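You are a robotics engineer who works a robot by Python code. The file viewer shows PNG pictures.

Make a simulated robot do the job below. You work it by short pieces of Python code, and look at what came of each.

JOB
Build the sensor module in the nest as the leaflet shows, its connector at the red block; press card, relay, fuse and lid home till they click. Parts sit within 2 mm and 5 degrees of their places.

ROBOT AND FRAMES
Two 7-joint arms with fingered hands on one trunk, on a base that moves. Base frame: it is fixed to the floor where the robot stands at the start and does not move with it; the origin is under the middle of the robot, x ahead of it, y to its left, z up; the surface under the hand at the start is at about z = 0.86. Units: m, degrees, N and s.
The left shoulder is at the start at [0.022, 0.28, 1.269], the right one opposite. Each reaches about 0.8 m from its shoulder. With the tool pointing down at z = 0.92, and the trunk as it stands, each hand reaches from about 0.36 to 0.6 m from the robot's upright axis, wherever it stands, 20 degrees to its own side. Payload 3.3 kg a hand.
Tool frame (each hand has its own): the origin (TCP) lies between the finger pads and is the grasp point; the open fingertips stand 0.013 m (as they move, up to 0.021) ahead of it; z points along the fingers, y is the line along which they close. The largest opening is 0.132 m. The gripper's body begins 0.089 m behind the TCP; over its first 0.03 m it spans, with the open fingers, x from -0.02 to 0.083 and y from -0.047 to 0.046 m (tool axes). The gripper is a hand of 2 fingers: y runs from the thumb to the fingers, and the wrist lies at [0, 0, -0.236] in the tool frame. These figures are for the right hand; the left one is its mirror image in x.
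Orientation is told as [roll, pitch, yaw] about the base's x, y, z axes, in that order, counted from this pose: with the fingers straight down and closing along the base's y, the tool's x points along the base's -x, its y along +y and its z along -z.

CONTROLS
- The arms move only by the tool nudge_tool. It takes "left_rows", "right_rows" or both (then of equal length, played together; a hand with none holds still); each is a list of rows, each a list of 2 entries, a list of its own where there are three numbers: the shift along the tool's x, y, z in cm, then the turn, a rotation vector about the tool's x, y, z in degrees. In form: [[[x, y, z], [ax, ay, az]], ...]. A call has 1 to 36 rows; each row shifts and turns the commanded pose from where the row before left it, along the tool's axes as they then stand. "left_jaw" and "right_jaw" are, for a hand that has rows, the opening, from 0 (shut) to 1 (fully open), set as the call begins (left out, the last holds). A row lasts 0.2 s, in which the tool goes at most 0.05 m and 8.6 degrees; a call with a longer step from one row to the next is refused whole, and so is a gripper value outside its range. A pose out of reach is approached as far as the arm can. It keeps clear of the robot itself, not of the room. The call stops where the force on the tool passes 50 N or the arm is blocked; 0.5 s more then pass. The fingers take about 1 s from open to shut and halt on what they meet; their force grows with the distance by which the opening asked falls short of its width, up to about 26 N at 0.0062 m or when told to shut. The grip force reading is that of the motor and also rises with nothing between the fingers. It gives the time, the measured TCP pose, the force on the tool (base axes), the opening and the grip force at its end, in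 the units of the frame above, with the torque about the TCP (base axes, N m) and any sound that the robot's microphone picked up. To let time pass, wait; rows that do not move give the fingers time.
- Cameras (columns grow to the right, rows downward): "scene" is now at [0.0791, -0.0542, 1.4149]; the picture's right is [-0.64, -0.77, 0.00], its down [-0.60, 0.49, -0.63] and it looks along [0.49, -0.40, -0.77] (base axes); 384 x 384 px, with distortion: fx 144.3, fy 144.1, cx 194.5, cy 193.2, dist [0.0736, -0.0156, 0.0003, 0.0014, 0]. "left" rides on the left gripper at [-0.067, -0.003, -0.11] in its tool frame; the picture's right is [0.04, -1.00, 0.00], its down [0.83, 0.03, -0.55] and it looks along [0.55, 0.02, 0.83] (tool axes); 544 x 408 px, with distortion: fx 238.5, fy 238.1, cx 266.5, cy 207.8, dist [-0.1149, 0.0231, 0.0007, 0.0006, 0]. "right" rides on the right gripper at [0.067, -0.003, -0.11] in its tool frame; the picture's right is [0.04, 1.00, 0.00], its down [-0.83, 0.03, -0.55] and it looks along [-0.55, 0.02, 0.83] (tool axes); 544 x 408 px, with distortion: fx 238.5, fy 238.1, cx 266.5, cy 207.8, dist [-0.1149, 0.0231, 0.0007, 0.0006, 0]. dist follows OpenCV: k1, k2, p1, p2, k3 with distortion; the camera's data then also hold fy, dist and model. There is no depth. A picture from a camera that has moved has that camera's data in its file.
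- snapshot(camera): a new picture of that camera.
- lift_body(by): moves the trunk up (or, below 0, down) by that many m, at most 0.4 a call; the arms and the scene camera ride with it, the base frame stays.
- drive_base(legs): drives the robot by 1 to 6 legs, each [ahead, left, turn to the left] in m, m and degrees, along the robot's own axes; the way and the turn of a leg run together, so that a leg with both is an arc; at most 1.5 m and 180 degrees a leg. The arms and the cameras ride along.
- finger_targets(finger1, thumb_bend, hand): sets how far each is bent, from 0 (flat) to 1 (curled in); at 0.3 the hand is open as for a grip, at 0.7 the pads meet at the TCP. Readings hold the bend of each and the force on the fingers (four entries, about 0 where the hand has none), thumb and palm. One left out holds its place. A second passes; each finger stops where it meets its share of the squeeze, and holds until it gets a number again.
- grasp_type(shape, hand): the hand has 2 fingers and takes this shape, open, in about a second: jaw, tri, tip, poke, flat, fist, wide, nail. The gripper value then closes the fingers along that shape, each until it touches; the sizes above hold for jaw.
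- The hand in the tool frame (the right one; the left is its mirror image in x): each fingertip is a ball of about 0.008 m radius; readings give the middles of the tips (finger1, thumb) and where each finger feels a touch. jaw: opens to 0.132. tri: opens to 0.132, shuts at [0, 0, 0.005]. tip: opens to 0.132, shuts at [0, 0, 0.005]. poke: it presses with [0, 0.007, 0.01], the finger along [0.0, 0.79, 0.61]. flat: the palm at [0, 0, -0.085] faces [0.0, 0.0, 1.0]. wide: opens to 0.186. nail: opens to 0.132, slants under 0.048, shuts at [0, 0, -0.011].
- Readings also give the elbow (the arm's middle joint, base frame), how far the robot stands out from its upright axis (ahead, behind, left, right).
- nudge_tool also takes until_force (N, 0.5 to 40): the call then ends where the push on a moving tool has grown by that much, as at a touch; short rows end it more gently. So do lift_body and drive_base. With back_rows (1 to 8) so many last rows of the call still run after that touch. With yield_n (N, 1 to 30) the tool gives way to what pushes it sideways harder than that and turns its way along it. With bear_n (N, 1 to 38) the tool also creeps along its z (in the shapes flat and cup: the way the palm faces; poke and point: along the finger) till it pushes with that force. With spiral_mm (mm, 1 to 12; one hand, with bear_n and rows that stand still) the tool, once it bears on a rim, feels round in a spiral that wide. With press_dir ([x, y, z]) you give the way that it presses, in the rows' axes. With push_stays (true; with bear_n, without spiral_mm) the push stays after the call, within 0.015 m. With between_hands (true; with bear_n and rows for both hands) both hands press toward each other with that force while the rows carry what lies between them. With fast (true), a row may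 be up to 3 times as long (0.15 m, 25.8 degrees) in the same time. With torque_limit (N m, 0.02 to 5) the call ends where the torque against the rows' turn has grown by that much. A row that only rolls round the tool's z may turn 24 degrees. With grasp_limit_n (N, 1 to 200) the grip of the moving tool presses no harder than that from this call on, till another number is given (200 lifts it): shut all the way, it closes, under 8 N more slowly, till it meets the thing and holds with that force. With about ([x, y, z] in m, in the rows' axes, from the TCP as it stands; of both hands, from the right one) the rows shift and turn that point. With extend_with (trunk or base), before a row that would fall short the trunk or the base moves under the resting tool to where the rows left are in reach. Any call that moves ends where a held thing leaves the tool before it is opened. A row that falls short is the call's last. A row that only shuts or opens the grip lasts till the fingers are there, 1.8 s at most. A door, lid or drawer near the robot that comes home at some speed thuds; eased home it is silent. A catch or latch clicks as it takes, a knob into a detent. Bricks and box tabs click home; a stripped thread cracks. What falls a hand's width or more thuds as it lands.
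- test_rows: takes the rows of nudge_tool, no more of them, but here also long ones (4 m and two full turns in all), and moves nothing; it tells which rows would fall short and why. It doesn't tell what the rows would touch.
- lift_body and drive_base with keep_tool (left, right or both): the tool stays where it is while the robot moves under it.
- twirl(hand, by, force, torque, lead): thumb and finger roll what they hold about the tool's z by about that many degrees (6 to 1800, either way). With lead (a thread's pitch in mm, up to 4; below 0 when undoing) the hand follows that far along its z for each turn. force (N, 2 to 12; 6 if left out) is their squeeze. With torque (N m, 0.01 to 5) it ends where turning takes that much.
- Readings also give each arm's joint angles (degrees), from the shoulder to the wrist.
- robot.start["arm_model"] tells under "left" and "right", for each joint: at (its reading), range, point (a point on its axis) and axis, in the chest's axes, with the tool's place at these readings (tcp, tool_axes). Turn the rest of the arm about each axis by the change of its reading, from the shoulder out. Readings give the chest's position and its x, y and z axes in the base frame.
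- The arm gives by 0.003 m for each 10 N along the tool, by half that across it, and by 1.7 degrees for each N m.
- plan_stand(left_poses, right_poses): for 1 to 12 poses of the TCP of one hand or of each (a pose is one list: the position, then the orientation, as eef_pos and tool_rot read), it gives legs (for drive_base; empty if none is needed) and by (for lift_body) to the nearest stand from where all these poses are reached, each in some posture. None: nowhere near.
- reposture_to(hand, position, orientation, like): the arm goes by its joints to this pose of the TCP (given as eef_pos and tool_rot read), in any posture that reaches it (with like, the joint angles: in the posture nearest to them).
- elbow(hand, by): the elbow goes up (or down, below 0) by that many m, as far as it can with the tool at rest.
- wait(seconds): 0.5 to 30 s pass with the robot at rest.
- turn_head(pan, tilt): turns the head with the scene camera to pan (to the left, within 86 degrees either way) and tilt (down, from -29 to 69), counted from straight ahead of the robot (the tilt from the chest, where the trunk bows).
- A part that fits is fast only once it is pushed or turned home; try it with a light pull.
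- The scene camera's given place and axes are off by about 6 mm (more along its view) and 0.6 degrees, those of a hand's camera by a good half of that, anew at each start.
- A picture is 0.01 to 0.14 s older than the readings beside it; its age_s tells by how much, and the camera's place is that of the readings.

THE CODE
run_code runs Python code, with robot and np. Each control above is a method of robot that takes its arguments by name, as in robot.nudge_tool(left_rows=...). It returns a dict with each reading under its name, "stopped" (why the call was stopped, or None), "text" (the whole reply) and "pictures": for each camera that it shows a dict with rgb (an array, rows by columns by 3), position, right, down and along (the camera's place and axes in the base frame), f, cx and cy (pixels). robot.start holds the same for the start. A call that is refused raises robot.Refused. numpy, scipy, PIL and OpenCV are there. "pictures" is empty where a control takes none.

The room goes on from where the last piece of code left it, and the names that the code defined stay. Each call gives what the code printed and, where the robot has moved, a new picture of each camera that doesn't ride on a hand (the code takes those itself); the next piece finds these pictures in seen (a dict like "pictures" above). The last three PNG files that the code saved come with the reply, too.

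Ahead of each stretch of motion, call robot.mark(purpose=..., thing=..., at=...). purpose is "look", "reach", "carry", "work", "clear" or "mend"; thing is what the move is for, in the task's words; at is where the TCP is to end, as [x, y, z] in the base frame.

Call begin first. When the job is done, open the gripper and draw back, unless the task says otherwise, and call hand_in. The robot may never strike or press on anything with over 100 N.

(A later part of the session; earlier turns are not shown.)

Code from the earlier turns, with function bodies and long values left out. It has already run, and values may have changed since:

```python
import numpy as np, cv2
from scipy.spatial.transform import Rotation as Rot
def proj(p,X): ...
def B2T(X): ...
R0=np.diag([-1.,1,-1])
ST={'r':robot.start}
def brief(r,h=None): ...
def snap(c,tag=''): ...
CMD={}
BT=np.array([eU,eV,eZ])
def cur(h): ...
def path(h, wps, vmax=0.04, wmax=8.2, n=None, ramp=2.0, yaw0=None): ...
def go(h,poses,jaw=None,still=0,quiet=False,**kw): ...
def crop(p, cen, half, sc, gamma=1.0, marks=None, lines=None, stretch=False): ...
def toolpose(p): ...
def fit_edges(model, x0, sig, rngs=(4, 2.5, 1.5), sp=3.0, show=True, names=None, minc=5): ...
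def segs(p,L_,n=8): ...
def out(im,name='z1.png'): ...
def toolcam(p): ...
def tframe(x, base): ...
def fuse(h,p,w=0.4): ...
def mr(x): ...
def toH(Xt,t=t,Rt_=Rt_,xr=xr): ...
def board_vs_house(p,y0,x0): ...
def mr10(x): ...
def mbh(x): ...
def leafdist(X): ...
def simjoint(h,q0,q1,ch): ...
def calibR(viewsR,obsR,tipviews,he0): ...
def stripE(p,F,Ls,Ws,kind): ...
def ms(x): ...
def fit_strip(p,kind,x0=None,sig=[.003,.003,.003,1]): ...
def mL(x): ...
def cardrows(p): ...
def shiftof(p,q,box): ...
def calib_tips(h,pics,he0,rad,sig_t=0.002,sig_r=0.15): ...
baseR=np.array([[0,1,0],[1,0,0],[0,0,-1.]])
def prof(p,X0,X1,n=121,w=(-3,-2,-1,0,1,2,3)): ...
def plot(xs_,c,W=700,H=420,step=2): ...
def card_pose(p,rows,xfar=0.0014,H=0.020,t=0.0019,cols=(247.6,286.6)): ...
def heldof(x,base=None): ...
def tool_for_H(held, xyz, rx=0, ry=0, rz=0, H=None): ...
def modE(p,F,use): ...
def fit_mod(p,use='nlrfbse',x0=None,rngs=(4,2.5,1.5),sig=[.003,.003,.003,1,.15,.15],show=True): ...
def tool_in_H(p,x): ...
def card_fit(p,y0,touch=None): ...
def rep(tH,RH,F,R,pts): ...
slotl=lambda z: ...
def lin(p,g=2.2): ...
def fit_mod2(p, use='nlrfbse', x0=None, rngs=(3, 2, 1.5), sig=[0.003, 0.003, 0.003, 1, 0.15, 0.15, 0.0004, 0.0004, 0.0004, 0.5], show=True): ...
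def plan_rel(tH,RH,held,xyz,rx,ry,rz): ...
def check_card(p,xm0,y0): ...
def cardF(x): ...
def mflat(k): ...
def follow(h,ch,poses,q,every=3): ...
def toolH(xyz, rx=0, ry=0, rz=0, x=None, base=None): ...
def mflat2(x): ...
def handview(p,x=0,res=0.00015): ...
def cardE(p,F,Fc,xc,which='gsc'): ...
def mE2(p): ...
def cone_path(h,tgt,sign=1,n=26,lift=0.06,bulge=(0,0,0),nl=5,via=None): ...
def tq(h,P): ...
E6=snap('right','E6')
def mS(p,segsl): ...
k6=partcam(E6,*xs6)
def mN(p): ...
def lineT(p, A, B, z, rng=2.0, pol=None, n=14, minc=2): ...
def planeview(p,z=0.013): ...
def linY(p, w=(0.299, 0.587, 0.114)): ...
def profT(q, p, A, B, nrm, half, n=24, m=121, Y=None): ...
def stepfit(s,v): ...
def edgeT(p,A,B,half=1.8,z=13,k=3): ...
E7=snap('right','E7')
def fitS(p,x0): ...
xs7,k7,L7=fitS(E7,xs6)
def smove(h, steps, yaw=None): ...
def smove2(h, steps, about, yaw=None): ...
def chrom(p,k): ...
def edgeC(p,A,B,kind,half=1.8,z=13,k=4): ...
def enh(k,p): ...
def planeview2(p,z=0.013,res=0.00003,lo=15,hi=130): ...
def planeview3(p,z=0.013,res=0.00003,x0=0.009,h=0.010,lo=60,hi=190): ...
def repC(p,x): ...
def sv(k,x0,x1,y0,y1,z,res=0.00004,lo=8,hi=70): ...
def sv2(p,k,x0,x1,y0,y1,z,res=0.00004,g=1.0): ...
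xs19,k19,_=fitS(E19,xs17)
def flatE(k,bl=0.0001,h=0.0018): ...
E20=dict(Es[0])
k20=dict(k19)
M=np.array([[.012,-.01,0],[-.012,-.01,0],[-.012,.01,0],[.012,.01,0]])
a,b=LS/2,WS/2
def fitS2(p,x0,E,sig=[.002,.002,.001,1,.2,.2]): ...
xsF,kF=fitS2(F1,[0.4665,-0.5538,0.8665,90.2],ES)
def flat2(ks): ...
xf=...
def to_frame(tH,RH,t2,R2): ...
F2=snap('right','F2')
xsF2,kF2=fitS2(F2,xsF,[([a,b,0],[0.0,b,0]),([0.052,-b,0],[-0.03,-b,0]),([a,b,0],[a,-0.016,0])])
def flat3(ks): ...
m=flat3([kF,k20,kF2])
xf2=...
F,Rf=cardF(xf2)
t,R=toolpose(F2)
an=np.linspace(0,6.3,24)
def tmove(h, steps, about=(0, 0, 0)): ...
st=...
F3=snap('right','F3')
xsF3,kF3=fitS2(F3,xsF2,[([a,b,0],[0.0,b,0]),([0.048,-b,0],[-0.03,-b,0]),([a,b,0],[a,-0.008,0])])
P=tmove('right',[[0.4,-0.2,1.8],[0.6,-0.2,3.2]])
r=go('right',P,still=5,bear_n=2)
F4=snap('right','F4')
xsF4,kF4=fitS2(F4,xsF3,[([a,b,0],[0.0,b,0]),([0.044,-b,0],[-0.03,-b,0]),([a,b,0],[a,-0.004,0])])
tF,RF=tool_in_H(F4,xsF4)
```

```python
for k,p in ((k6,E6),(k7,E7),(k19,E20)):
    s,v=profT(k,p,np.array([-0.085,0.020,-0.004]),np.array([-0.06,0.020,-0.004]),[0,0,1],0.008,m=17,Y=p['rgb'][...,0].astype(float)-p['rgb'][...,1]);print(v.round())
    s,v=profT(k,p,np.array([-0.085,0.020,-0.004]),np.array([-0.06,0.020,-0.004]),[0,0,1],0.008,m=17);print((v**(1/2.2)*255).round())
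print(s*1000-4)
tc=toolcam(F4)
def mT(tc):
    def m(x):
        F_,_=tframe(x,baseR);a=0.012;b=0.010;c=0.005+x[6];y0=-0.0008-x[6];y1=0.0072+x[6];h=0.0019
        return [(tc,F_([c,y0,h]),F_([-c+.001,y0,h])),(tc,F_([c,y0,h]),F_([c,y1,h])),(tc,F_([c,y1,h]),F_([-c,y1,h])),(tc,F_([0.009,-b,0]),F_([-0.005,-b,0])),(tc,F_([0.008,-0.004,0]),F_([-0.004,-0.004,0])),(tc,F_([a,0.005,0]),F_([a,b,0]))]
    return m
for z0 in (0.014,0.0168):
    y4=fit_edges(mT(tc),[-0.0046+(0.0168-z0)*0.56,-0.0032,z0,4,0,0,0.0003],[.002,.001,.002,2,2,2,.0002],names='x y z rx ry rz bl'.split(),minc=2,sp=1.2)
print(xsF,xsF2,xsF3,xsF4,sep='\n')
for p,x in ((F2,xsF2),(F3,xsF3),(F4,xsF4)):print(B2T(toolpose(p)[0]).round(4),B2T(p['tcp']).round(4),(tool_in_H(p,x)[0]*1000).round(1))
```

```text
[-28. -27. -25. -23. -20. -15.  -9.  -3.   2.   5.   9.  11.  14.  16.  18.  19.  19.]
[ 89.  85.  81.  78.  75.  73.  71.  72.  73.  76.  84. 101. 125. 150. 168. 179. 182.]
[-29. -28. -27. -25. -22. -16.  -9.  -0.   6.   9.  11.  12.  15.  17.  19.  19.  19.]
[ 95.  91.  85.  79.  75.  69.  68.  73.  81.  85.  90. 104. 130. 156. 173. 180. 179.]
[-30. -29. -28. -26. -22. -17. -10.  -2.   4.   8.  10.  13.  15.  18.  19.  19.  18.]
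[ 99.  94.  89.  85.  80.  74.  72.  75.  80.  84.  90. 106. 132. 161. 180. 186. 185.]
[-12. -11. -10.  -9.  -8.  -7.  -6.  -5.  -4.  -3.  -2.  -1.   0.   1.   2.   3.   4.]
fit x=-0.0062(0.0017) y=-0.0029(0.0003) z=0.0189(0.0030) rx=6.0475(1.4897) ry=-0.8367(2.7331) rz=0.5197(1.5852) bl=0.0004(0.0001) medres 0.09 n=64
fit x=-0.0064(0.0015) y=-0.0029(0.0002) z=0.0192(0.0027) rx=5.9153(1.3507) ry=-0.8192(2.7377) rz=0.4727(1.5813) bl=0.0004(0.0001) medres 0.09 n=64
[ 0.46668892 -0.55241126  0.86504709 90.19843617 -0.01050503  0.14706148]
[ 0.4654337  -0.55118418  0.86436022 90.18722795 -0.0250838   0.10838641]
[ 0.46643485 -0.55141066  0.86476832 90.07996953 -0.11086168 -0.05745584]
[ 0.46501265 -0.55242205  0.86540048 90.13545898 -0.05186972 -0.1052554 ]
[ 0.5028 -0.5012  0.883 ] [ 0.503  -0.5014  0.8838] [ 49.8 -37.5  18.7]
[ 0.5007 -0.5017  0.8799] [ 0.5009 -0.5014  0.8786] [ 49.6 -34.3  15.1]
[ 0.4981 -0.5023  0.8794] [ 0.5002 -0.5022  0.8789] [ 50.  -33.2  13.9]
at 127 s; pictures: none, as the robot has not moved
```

```python
fuse('right',F4,w=0.35)
P=tmove('right',[[0,0,-1.5],[0,-0.9,-2.2,1.5,0,0],[0,-1.8,-1.6,3,0,0],[0,-1.9,-0.3,3.5,0,0]],about=(0,-0.016,0.014))
r=go('right',P)
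r=go('right',[],still=6,bear_n=2)
print(r['right_fingertips'],r['right_finger forces'],r.get('right_touch'))
F5=snap('right','F5')
out(crop(F5,proj(toolcam(F5),[0,0,0.02])[0],(60,45),11,gamma=0.7)[0],'z2.png')
xsF5,kF5=fitS2(F5,xsF4,[([a,b,0],[0.0,b,0]),([0.044,-b,0],[-0.03,-b,0]),([a,b,0],[a,-0.004,0])])
tF,RF=tool_in_H(F5,xsF5);print('tcp',tF*1000,'card in tool',((F(M)-tF)@RF*1000).round(1))
y5=fit_edges(mT(toolcam(F5)),[-0.004,-0.001,0.0135,4,0,0,0.0003],[.002,.002,.0005,2,2,2,.0002],names='x y z rx ry rz bl'.split(),minc=2,sp=1.2)
```

```text
act [0.4995, -0.5022, 0.8791, 18.2602, -3.5939, 44.7007] diff [-0.7, -0.0, 0.2, -0.0, 0.0, 0.0]
t=128.3 stop=None
 right T[ 0.5018 -0.5036  0.8785] rpy[14.8 -3.8 44.6] F[-0.6 -0.9  1.7] M[-0.06 -0.03  0.02] w=0.0131 g=0.0 q=[  87.   37. -116.   49.  -69.   30.  -25.]
  right_touch: [None, [0.0047, -0.0173, 0.0141]]
  right joints allow a turn about the tool's z of: [210.0, -170.0]
  cmd [ 0.5001 -0.5028  0.8781 14.7602 -3.5939 44.7007]
t=129.8 stop=None
 right T[ 0.5019 -0.5034  0.8787] rpy[14.9 -3.8 44.6] F[0.7 1.  2.6] M[-0.02 -0.04  0.02] w=0.0132 g=0.1 q=[  87.   37. -116.   49.  -69.   30.  -25.]
  left_mean force: [0.12, 0.15, -0.03]
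  right_mean force: [-0.05, -0.32, 2.3]
  right_touch: [None, [0.005, -0.0173, 0.0147]]
  right joints allow a turn about the tool's z of: [210.0, -170.0]
  cmd [ 0.5019 -0.5034  0.8787 14.9    -3.8    44.6   ]
[[0.0005, 0.0139, 0.0051], [-0.0002, -0.0152, 0.0041]] [0.0, 0.1, 0.0, 0.0, 2.3, 0.1] [None, [0.005, -0.0173, 0.0147]]
fit u=0.4670(0.0001) v=-0.5513(0.0005) z=0.8646(0.0003) yaw=90.0637(0.0838) r=-0.0873(0.4085) p=-0.1417(0.3340) medres 0.08 n=92
tcp [ 49.31386978 -34.64329383  13.58772225] card in tool [[-14.1  11.3  17.1]
 [-14.1 -12.6  18.6]
 [  5.8 -12.8  17.1]
 [  5.9  11.2  15.5]]
fit x=-0.0061(0.0016) y=-0.0004(0.0003) z=0.0202(0.0029) rx=3.9967(1.4269) ry=8.8898(3.8576) rz=1.2390(2.1719) bl=0.0002(0.0001) medres 0.06 n=64
at 130 s; pictures: scene, z2.png
```

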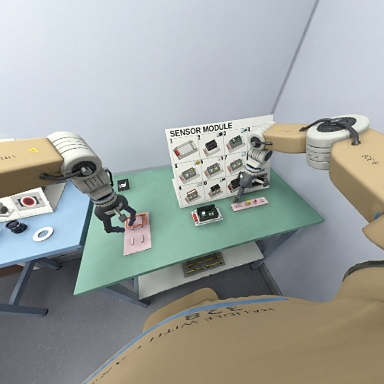

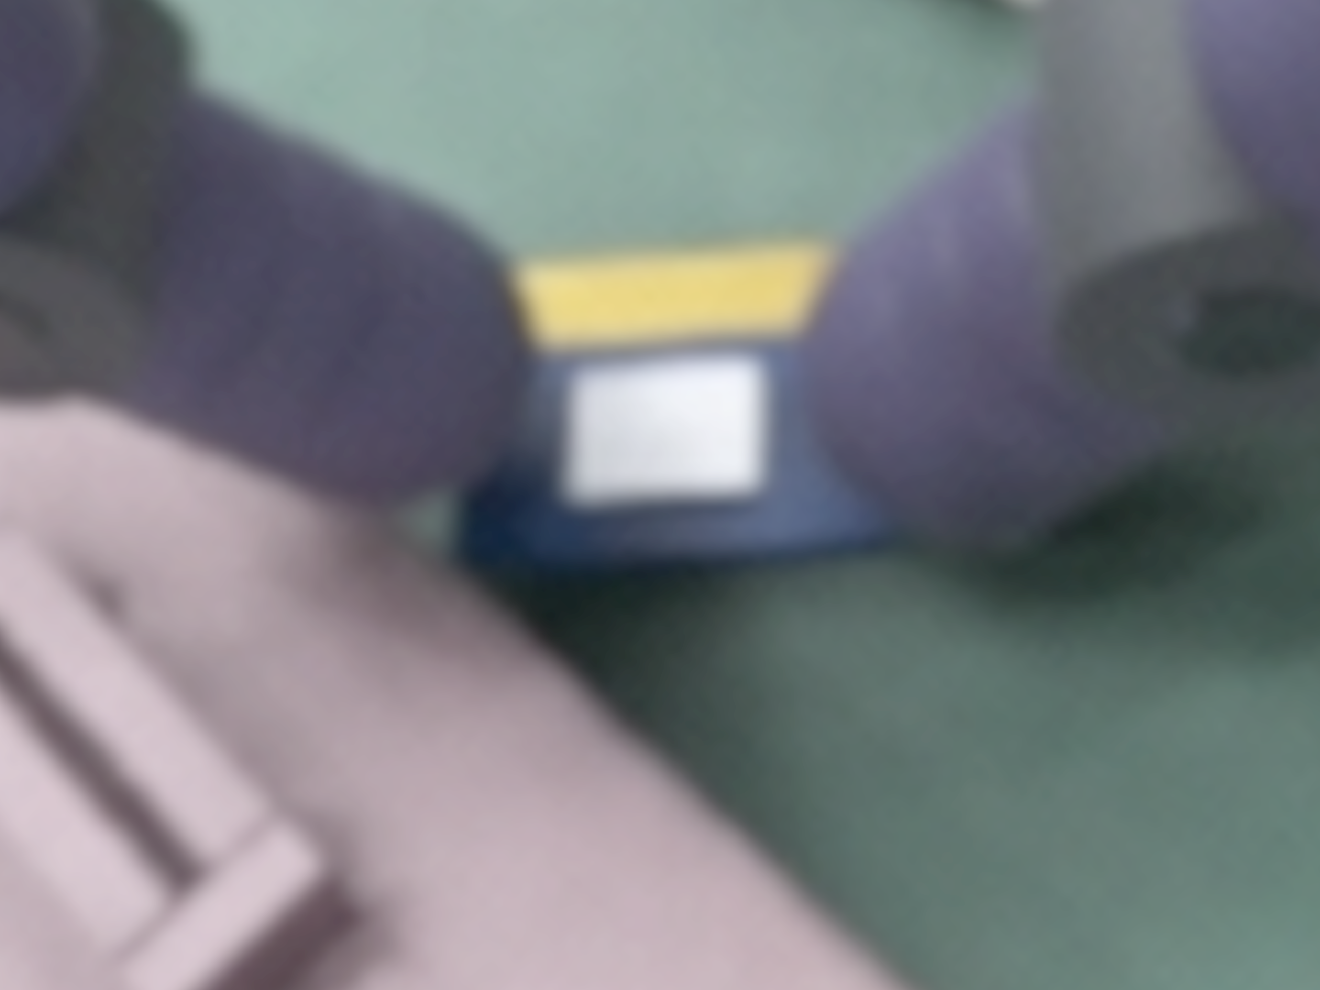

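```python
fuse('right',F5,w=0.35)
P=tmove('right',[[0,1.2,0.3],[0,2.4,0.7]])
r=go('right',P)
print(r['right_fingertips'],r['right_finger forces'],r.get('right_touch'))
r=go('right',[],jaw=0.02,still=2,grasp_limit_n=2.5)
print(r['right_fingertips'],r['right_finger forces'],r.get('right_touch'))
F6=snap('right','F6')
out(crop(F6,proj(toolcam(F6),[0,0,0.02])[0],(60,45),11,gamma=0.7)[0],'z2.png')
```

```text
act [0.5018, -0.5029, 0.8786, 14.8772, -3.8027, 44.59] diff [-0.1, 0.5, -0.1, -0.0, -0.0, -0.0]
t=130.6 stop=None
 right T[ 0.5001 -0.5006  0.8796] rpy[14.8 -3.8 44.6] F[ 2.  -0.7  2.8] M[-0.09 -0.07 -0.01] w=0.0123 g=0.0 q=[  87.   38. -115.   51.  -69.   29.  -24.]
  right_touch: [None, [0.0049, -0.0168, 0.0149]]
  right joints allow a turn about the tool's z of: [210.0, -170.0]
  cmd [ 0.5    -0.5011  0.8785 14.8772 -3.8027 44.59  ]
[[0.0005, 0.0139, 0.0051], [-0.0002, -0.0152, 0.0041]] [0.1, 0.0, 0.0, 0.0, 3.4, 0.0] [None, [0.0049, -0.0168, 0.0149]]
t=133.1 stop=None
 right T[ 0.5007 -0.501   0.8771] rpy[14.9 -3.8 44.6] F[0.5 0.1 0.7] M[-0.    0.05  0.  ] w=0.0029 g=0.1 q=[  87.   38. -115.   50.  -69.   30.  -24.]
  left_mean force: [0.0, 0.08, -0.02]
  right_mean force: [0.01, -0.03, 0.93]
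  right_touch: [[-0.0028, 0.0078, 0.014], None]
  right joints allow a turn about the tool's z of: [210.0, -170.0]
  cmd [ 0.5    -0.5011  0.8785 14.8772 -3.8027 44.59  ]
[[0.0001, 0.0093, 0.005], [0.0005, -0.0099, 0.0046]] [0.6, 0.1, 0.0, 0.0, 0.0, 0.0] [[-0.0028, 0.0078, 0.014], None]
at 133 s; pictures: scene, z2.png
```

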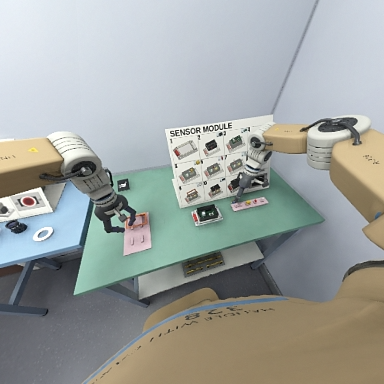

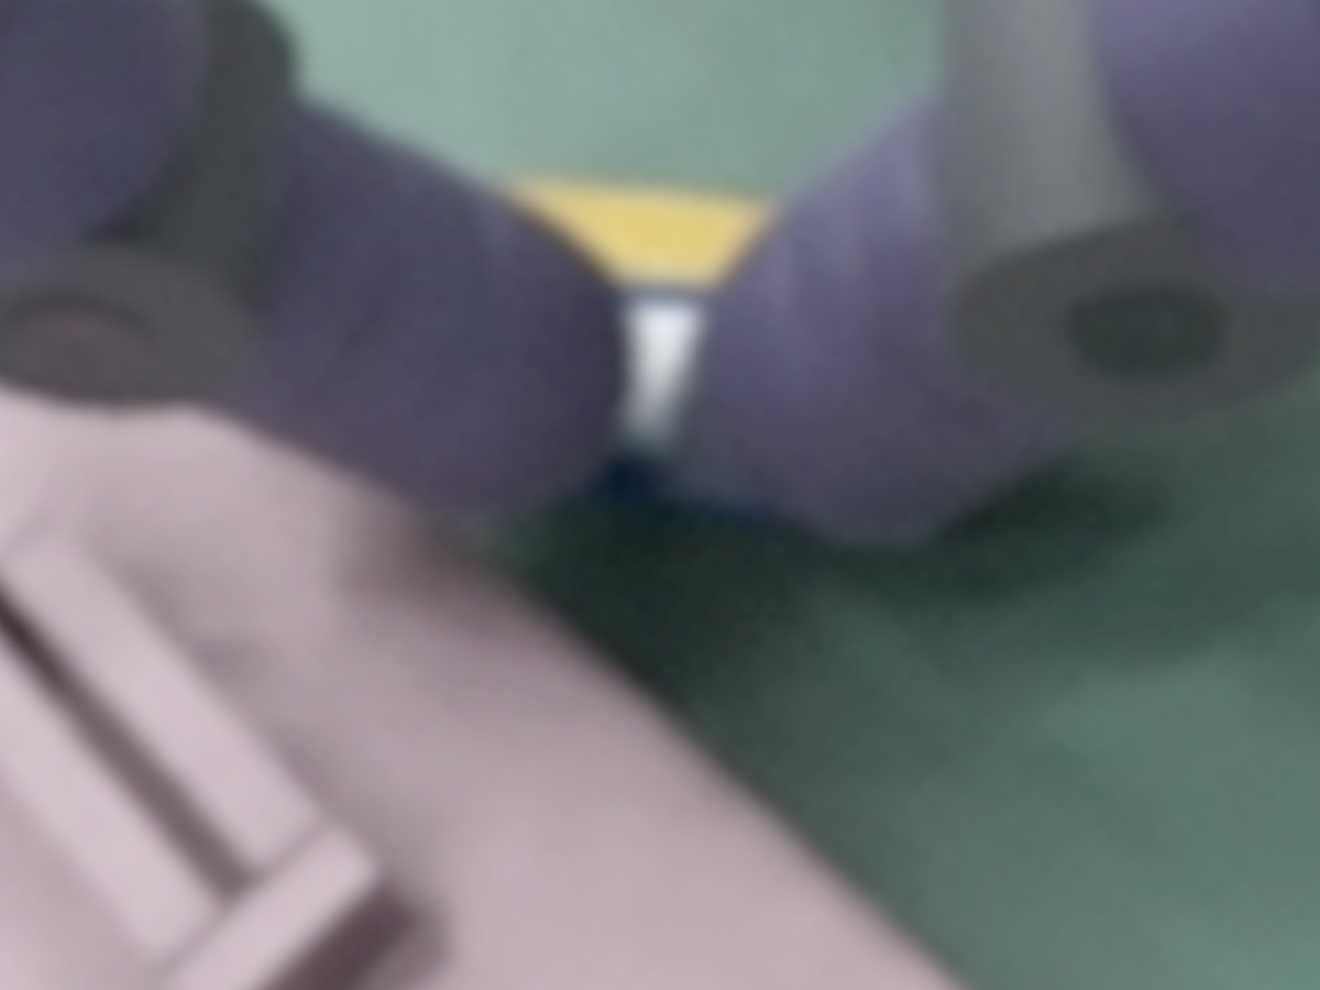

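```python
fuse('right',F6,w=0.5)
c_=cur('right')
P=path('right',[[c_[0]-0.001,c_[1]+0.001,c_[2]+0.005,12,-3,44.5],[0.4985,-0.4975,0.8905,0,0,42]],vmax=0.01,n=6,ramp=1.5)
robot.mark(purpose='mend',thing='card',at=P[-1][0].tolist())
r=go('right',P,jaw=0.015/0.132,still=1)
print(r['right_fingertips'],r['right_finger forces'],r.get('right_touch'))
F7=snap('right','F7')
out(crop(F7,proj(toolcam(F7),[0,0,0.025])[0],(60,45),11,gamma=0.7)[0],'z2.png')
```

```text
act [0.4999, -0.5006, 0.8781, 14.8967, -3.8075, 44.587] diff [-0.1, 0.6, -0.5, 0.0, -0.0, -0.0]
t=135.6 stop=None
 right T[ 0.4974 -0.4977  0.8893] rpy[-0.3 -0.2 41.7] F[-0.1 -0.3 -0.2] M[ 0.02  0.06 -0.01] w=0.0152 g=0.1 q=[  90.   44. -109.   77.  -71.    3.   -3.]
  right joints allow a turn about the tool's z of: [180.0, -180.0]
  cmd [ 0.4985 -0.4975  0.8905  0.      0.     42.    ]
[[0.0001, 0.0162, 0.005], [-0.0004, -0.0155, 0.0041]] [0.1, 0.0, 0.0, 0.0, 0.0, 0.1] None
at 136 s; pictures: scene, z2.png
```

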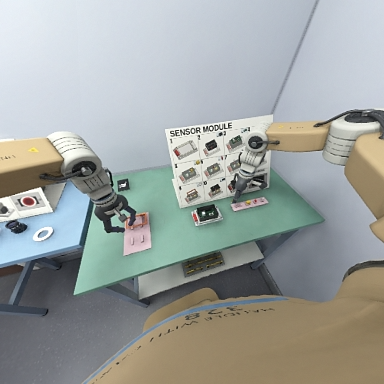

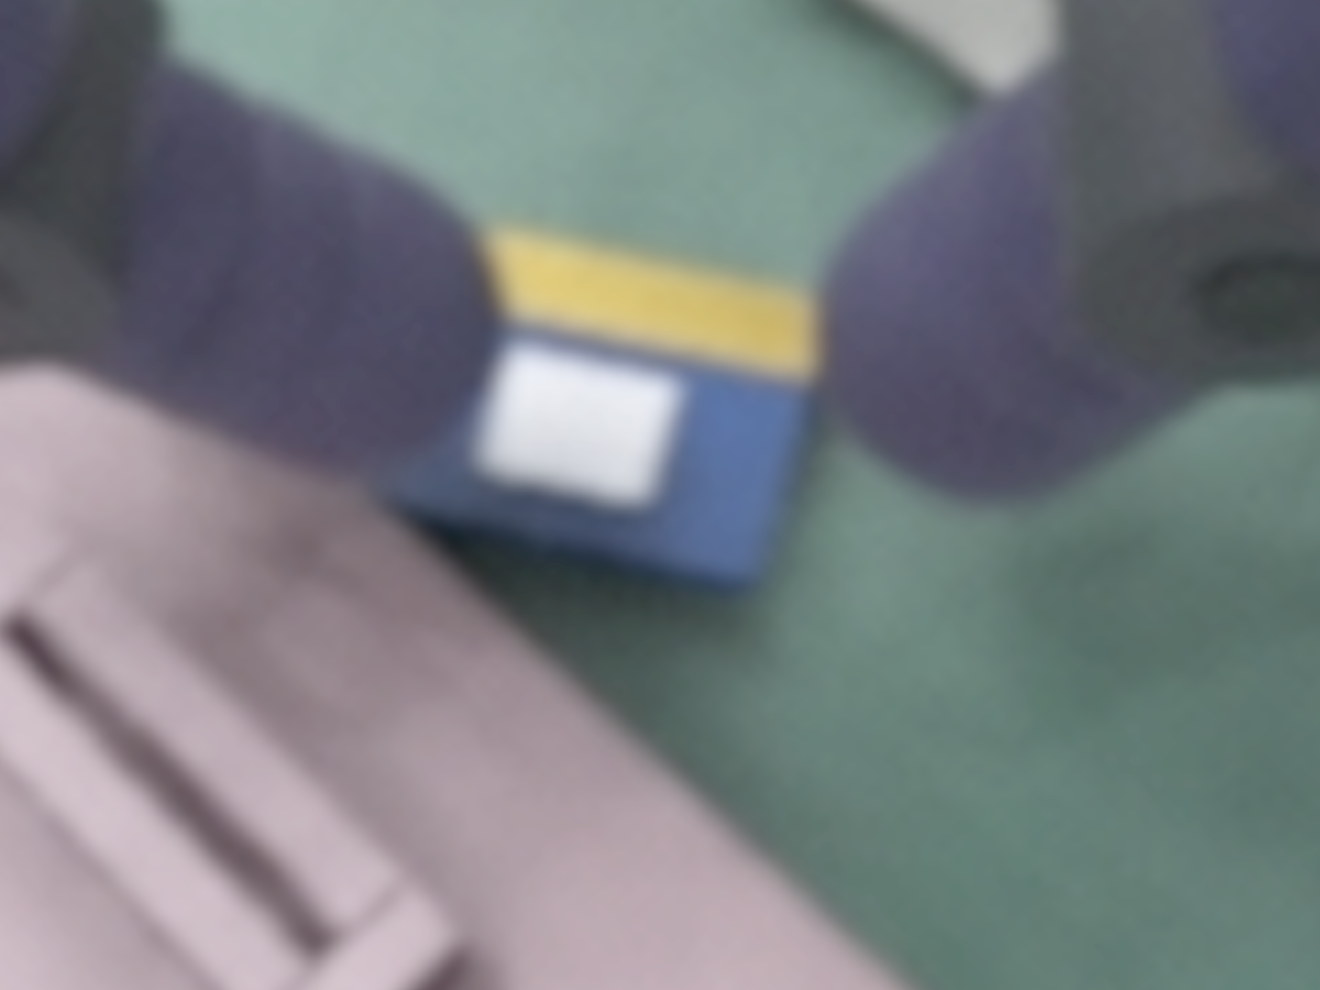

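```python
from PIL import Image
Image.fromarray(F7['rgb']).resize((1088,816),Image.LANCZOS).save('f7.png')
sc=snap('scene','now')
Image.fromarray(sc['rgb']).resize((1152,1152),Image.LANCZOS).save('sc.png')
brief(ST['r'])
print(list(ST['r'].keys()))
```

```text
t=135.6 stop=None
 left T[ 0.4553 -0.0129  0.9319] rpy[   0.1   -3.5 -145.8] F[0.2 0.6 0.6] M[-0.   -0.02  0.01] w=0.0149 g=0.1 q=[  97.   -1. -114.   64.  -70.   20.   95.]
 right T[ 0.4974 -0.4977  0.8893] rpy[-0.3 -0.2 41.7] F[-0.1 -0.3 -0.2] M[ 0.02  0.06 -0.01] w=0.0152 g=0.1 q=[  90.   44. -109.   77.  -71.    3.   -3.]
  right joints allow a turn about the tool's z of: [180.0, -180.0]
['stopped', 'text', 'time_s', 'left_eef_pos', 'left_tool_rot', 'left_force', 'left_moment', 'left_width', 'left_finger_force', 'left_shape', 'left_bend', 'left_finger forces', 'left_fingertips', 'left_joint angles', 'left_elbow', 'right_eef_pos', 'right_tool_rot', 'right_force', 'right_moment', 'right_width', 'right_finger_force', 'right_shape', 'right_bend', 'right_finger forces', 'right_fingertips', 'right_joint angles', 'right_elbow', "right joints allow a turn about the tool's z of", 'trunk travel left (down, up)', 'robot x, y, heading', 'stands out', 'chest position', 'chest axes', 'head pan, tilt', 'pictures']
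at 136 s; pictures: f7.png, sc.png
```

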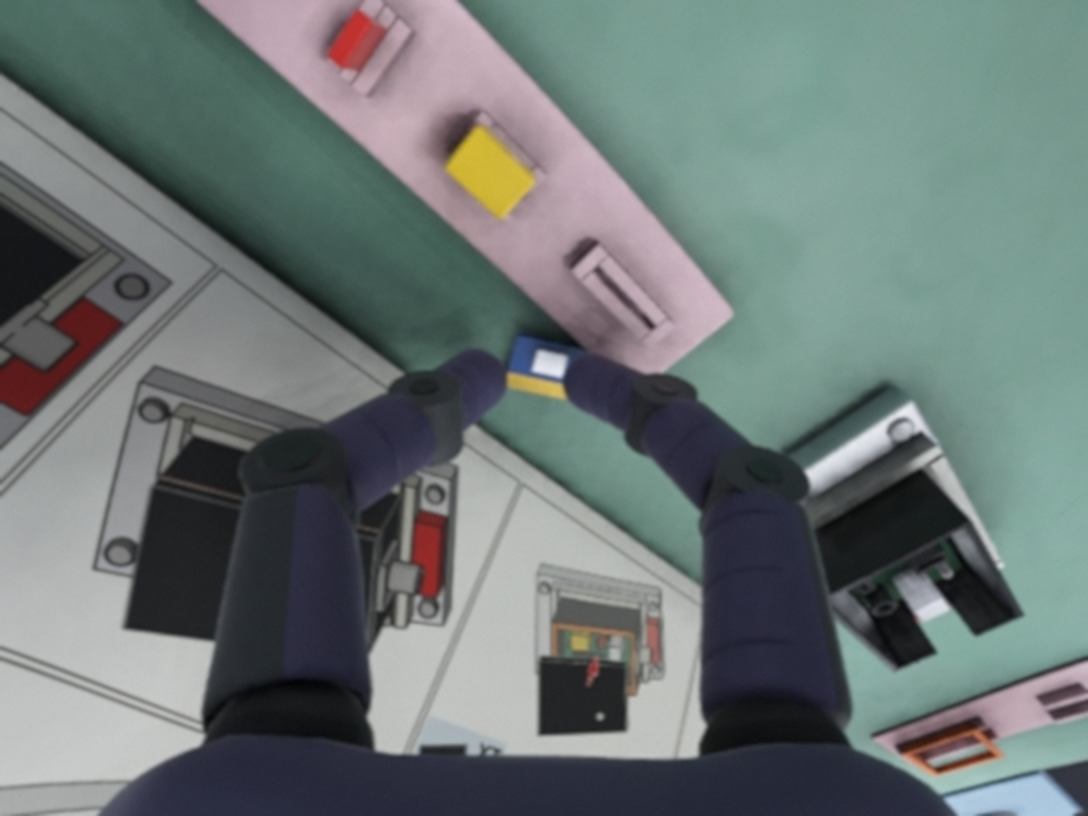

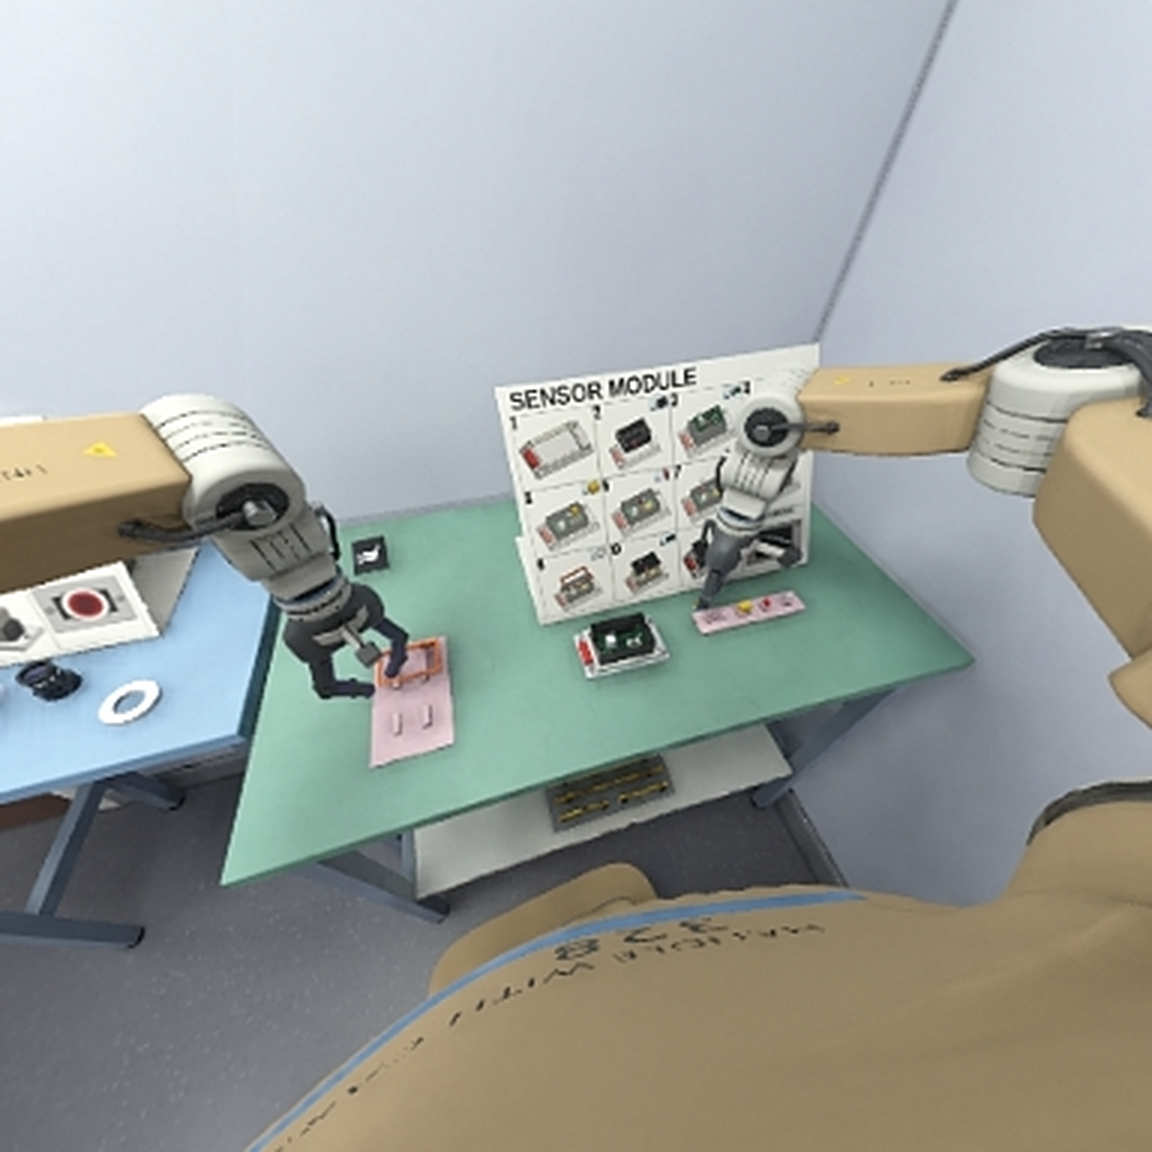

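```python
im=F7['rgb'][140:230,225:335]
Image.fromarray(im).resize((1100,900),Image.BICUBIC).save('f7z.png')
```

```text
at 136 s; pictures: f7z.png
```

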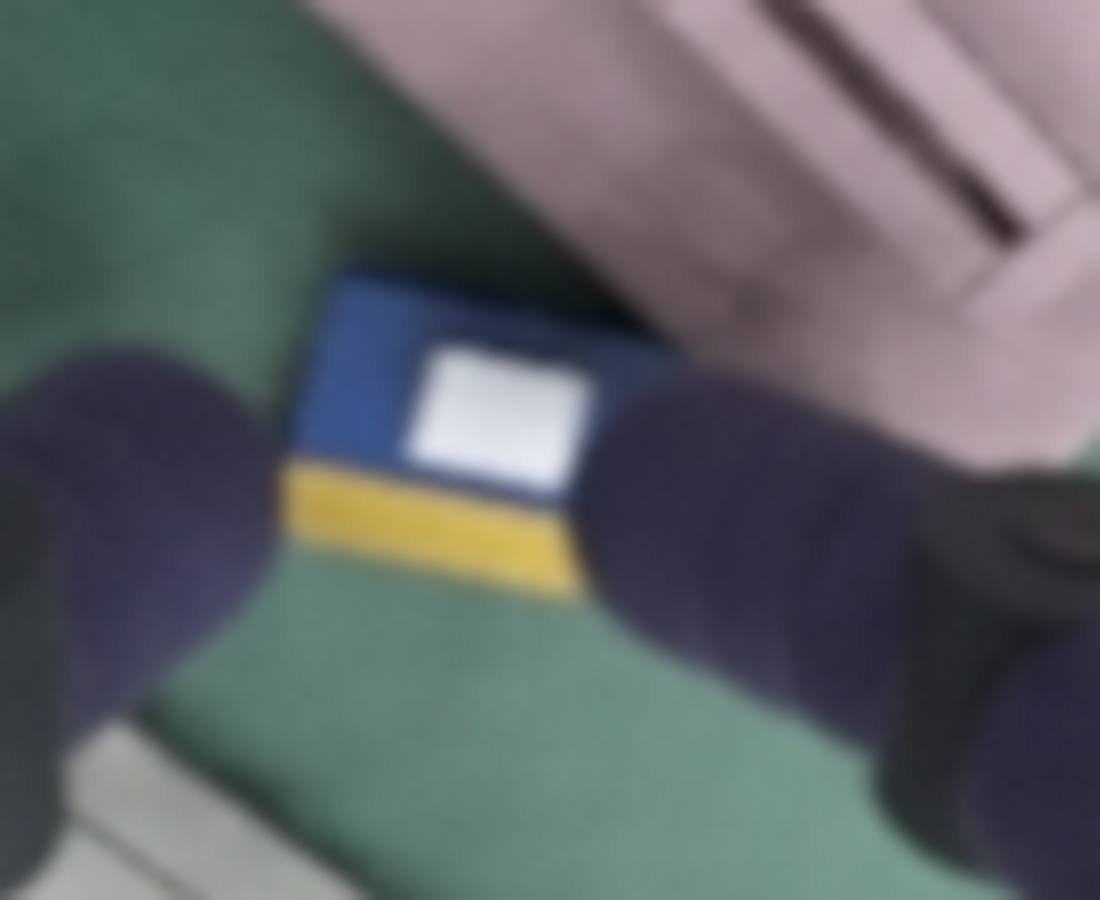

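```python
names=['D1','D2','D3']+['E%d'%i for i in range(21)]+['F%d'%i for i in range(1,8)]
tiles=[]
for n in names:
    p=globals().get(n)
    if not isinstance(p,dict) or 'rgb' not in p or p.get('cam')=='scene': 
        print(n,'skip');continue
    im=p['rgb'][120:260,190:370][::-1,::-1]
    im=cv2.resize(im,None,fx=1.8,fy=1.8,interpolation=cv2.INTER_CUBIC);im=(255*(im/255.)**0.75).astype(np.uint8).copy()
    cv2.putText(im,n,(4,16),0,0.6,(255,0,0),2);tiles.append(im)
    print(n,B2T(p['tcp']).round(4),Rot.from_matrix(BT@p['R']@R0.T).as_euler('xyz',degrees=True).round(1),(p['tips'][:,1:]*1000).round(1).tolist())
while len(tiles)%4: tiles.append(np.zeros_like(tiles[0]))
rows=[np.hstack(tiles[i:i+4]) for i in range(0,len(tiles),4)]
out(np.vstack(rows[:4]),'z1.png');out(np.vstack(rows[4:]),'z2.png')
```

```text
D1 [ 0.4745 -0.3431  0.9173] [-9.1  5.9 -3. ] [[18.4, 5.1], [-18.7, 5.4]]
D2 [ 0.4735 -0.3422  0.9141] [-8.8  2.4 -4.8] [[17.0, 4.9], [-17.9, 5.3]]
D3 [ 0.4735 -0.3422  0.9141] [-8.8  2.4 -4.8] [[17.0, 4.9], [-17.9, 5.3]]
E0 [ 0.4435 -0.3415  0.9369] [0.2 0.  3.6] [[69.4, 7.0], [-71.3, 6.4]]
E1 [ 0.4435 -0.3415  0.9369] [0.2 0.  3.6] [[25.0, -12.2], [-25.8, -11.4]]
E2 [ 0.4434 -0.3396  0.9119] [-3.9  0.3  3.5] [[14.2, 4.9], [-14.9, 4.4]]
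E3 [ 0.442  -0.3371  0.9025] [-3.9  0.1  3.5] [[13.5, 4.7], [-14.7, 4.4]]
E4 [ 0.4419 -0.3376  0.9027] [-3.9  0.1  3.5] [[13.9, 4.7], [-8.7, 5.1]]
E5 [ 0.4417 -0.3375  0.9603] [-3.9  0.2  3.5] [[13.9, 4.7], [-8.7, 5.1]]
E6 [ 0.456  -0.4925  0.9252] [   0.7   79.1 -179.9] [[13.9, 4.7], [-8.6, 4.3]]
E7 [ 0.4554 -0.4931  0.8961] [-34.   80.1 143.8] [[13.9, 4.7], [-8.6, 4.3]]
E8 [ 0.4554 -0.4932  0.8928] [-37.3  80.3 140.5] [[13.9, 4.7], [-8.6, 4.3]]
E9 [ 0.4557 -0.4941  0.8924] [-32.5  80.5 145.2] [[12.9, 4.7], [-8.6, 4.3]]
E10 [ 0.4554 -0.4938  0.8924] [-32.4  80.6 145.4] [[12.9, 4.7], [-8.4, 3.9]]
E11 [ 0.4577 -0.4941  0.8912] [-38.   79.9 137.7] [[12.1, 5.6], [-7.1, 4.2]]
E12 [ 0.4564 -0.494   0.8946] [-37.9  79.9 138. ] [[12.1, 5.6], [-7.4, 2.6]]
E13 [ 0.4557 -0.4961  0.8951] [-46.9  76.6 123.1] [[12.1, 5.6], [-7.4, 2.6]]
E14 [ 0.4571 -0.4958  0.8909] [-47.   76.8 122.8] [[12.1, 5.6], [-7.4, 2.6]]
E15 [ 0.4572 -0.4963  0.8908] [-47.   76.7 122.8] [[8.1, 2.7], [-5.6, 3.0]]
E16 [ 0.4569 -0.4977  0.8923] [-47.   76.6 128.2] [[8.1, 2.7], [-5.6, 3.0]]
E17 [ 0.4596 -0.4943  0.8929] [-30.8  80.4 139.3] [[7.6, 5.1], [-3.3, 5.5]]
E18 [ 0.4596 -0.4943  0.8929] [-30.8  80.4 139.3] [[7.6, 5.1], [-3.3, 5.5]]
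E19 [ 0.4486 -0.493   0.9007] [  0.6  82.8 170.4] [[23.9, 5.5], [-25.5, 3.7]]
E20 [ 0.4486 -0.493   0.9007] [  0.6  82.8 170.4] [[23.9, 5.5], [-25.5, 3.7]]
F1 [ 0.4902 -0.4967  0.9446] [ 0.2 -0.1 43.8] [[25.6, 5.2], [-25.5, 3.7]]
F2 [ 0.503  -0.5014  0.8838] [18.1  1.7 46.4] [[13.9, 5.1], [-14.5, 5.6]]
F3 [ 0.5009 -0.5014  0.8786] [18.3 -3.6 44.7] [[13.9, 5.1], [-14.5, 5.6]]
F4 [ 0.5002 -0.5022  0.8789] [18.3 -3.6 44.7] [[13.9, 5.1], [-14.4, 4.5]]
F5 [ 0.5019 -0.5034  0.8787] [14.9 -3.8 44.6] [[13.9, 5.1], [-15.2, 4.1]]
F6 [ 0.5007 -0.501   0.8771] [14.9 -3.8 44.6] [[9.3, 5.0], [-9.9, 4.6]]
F7 [ 0.4974 -0.4977  0.8893] [-0.3 -0.2 41.7] [[16.2, 5.0], [-15.5, 4.1]]
at 136 s; pictures: z1.png, z2.png
```

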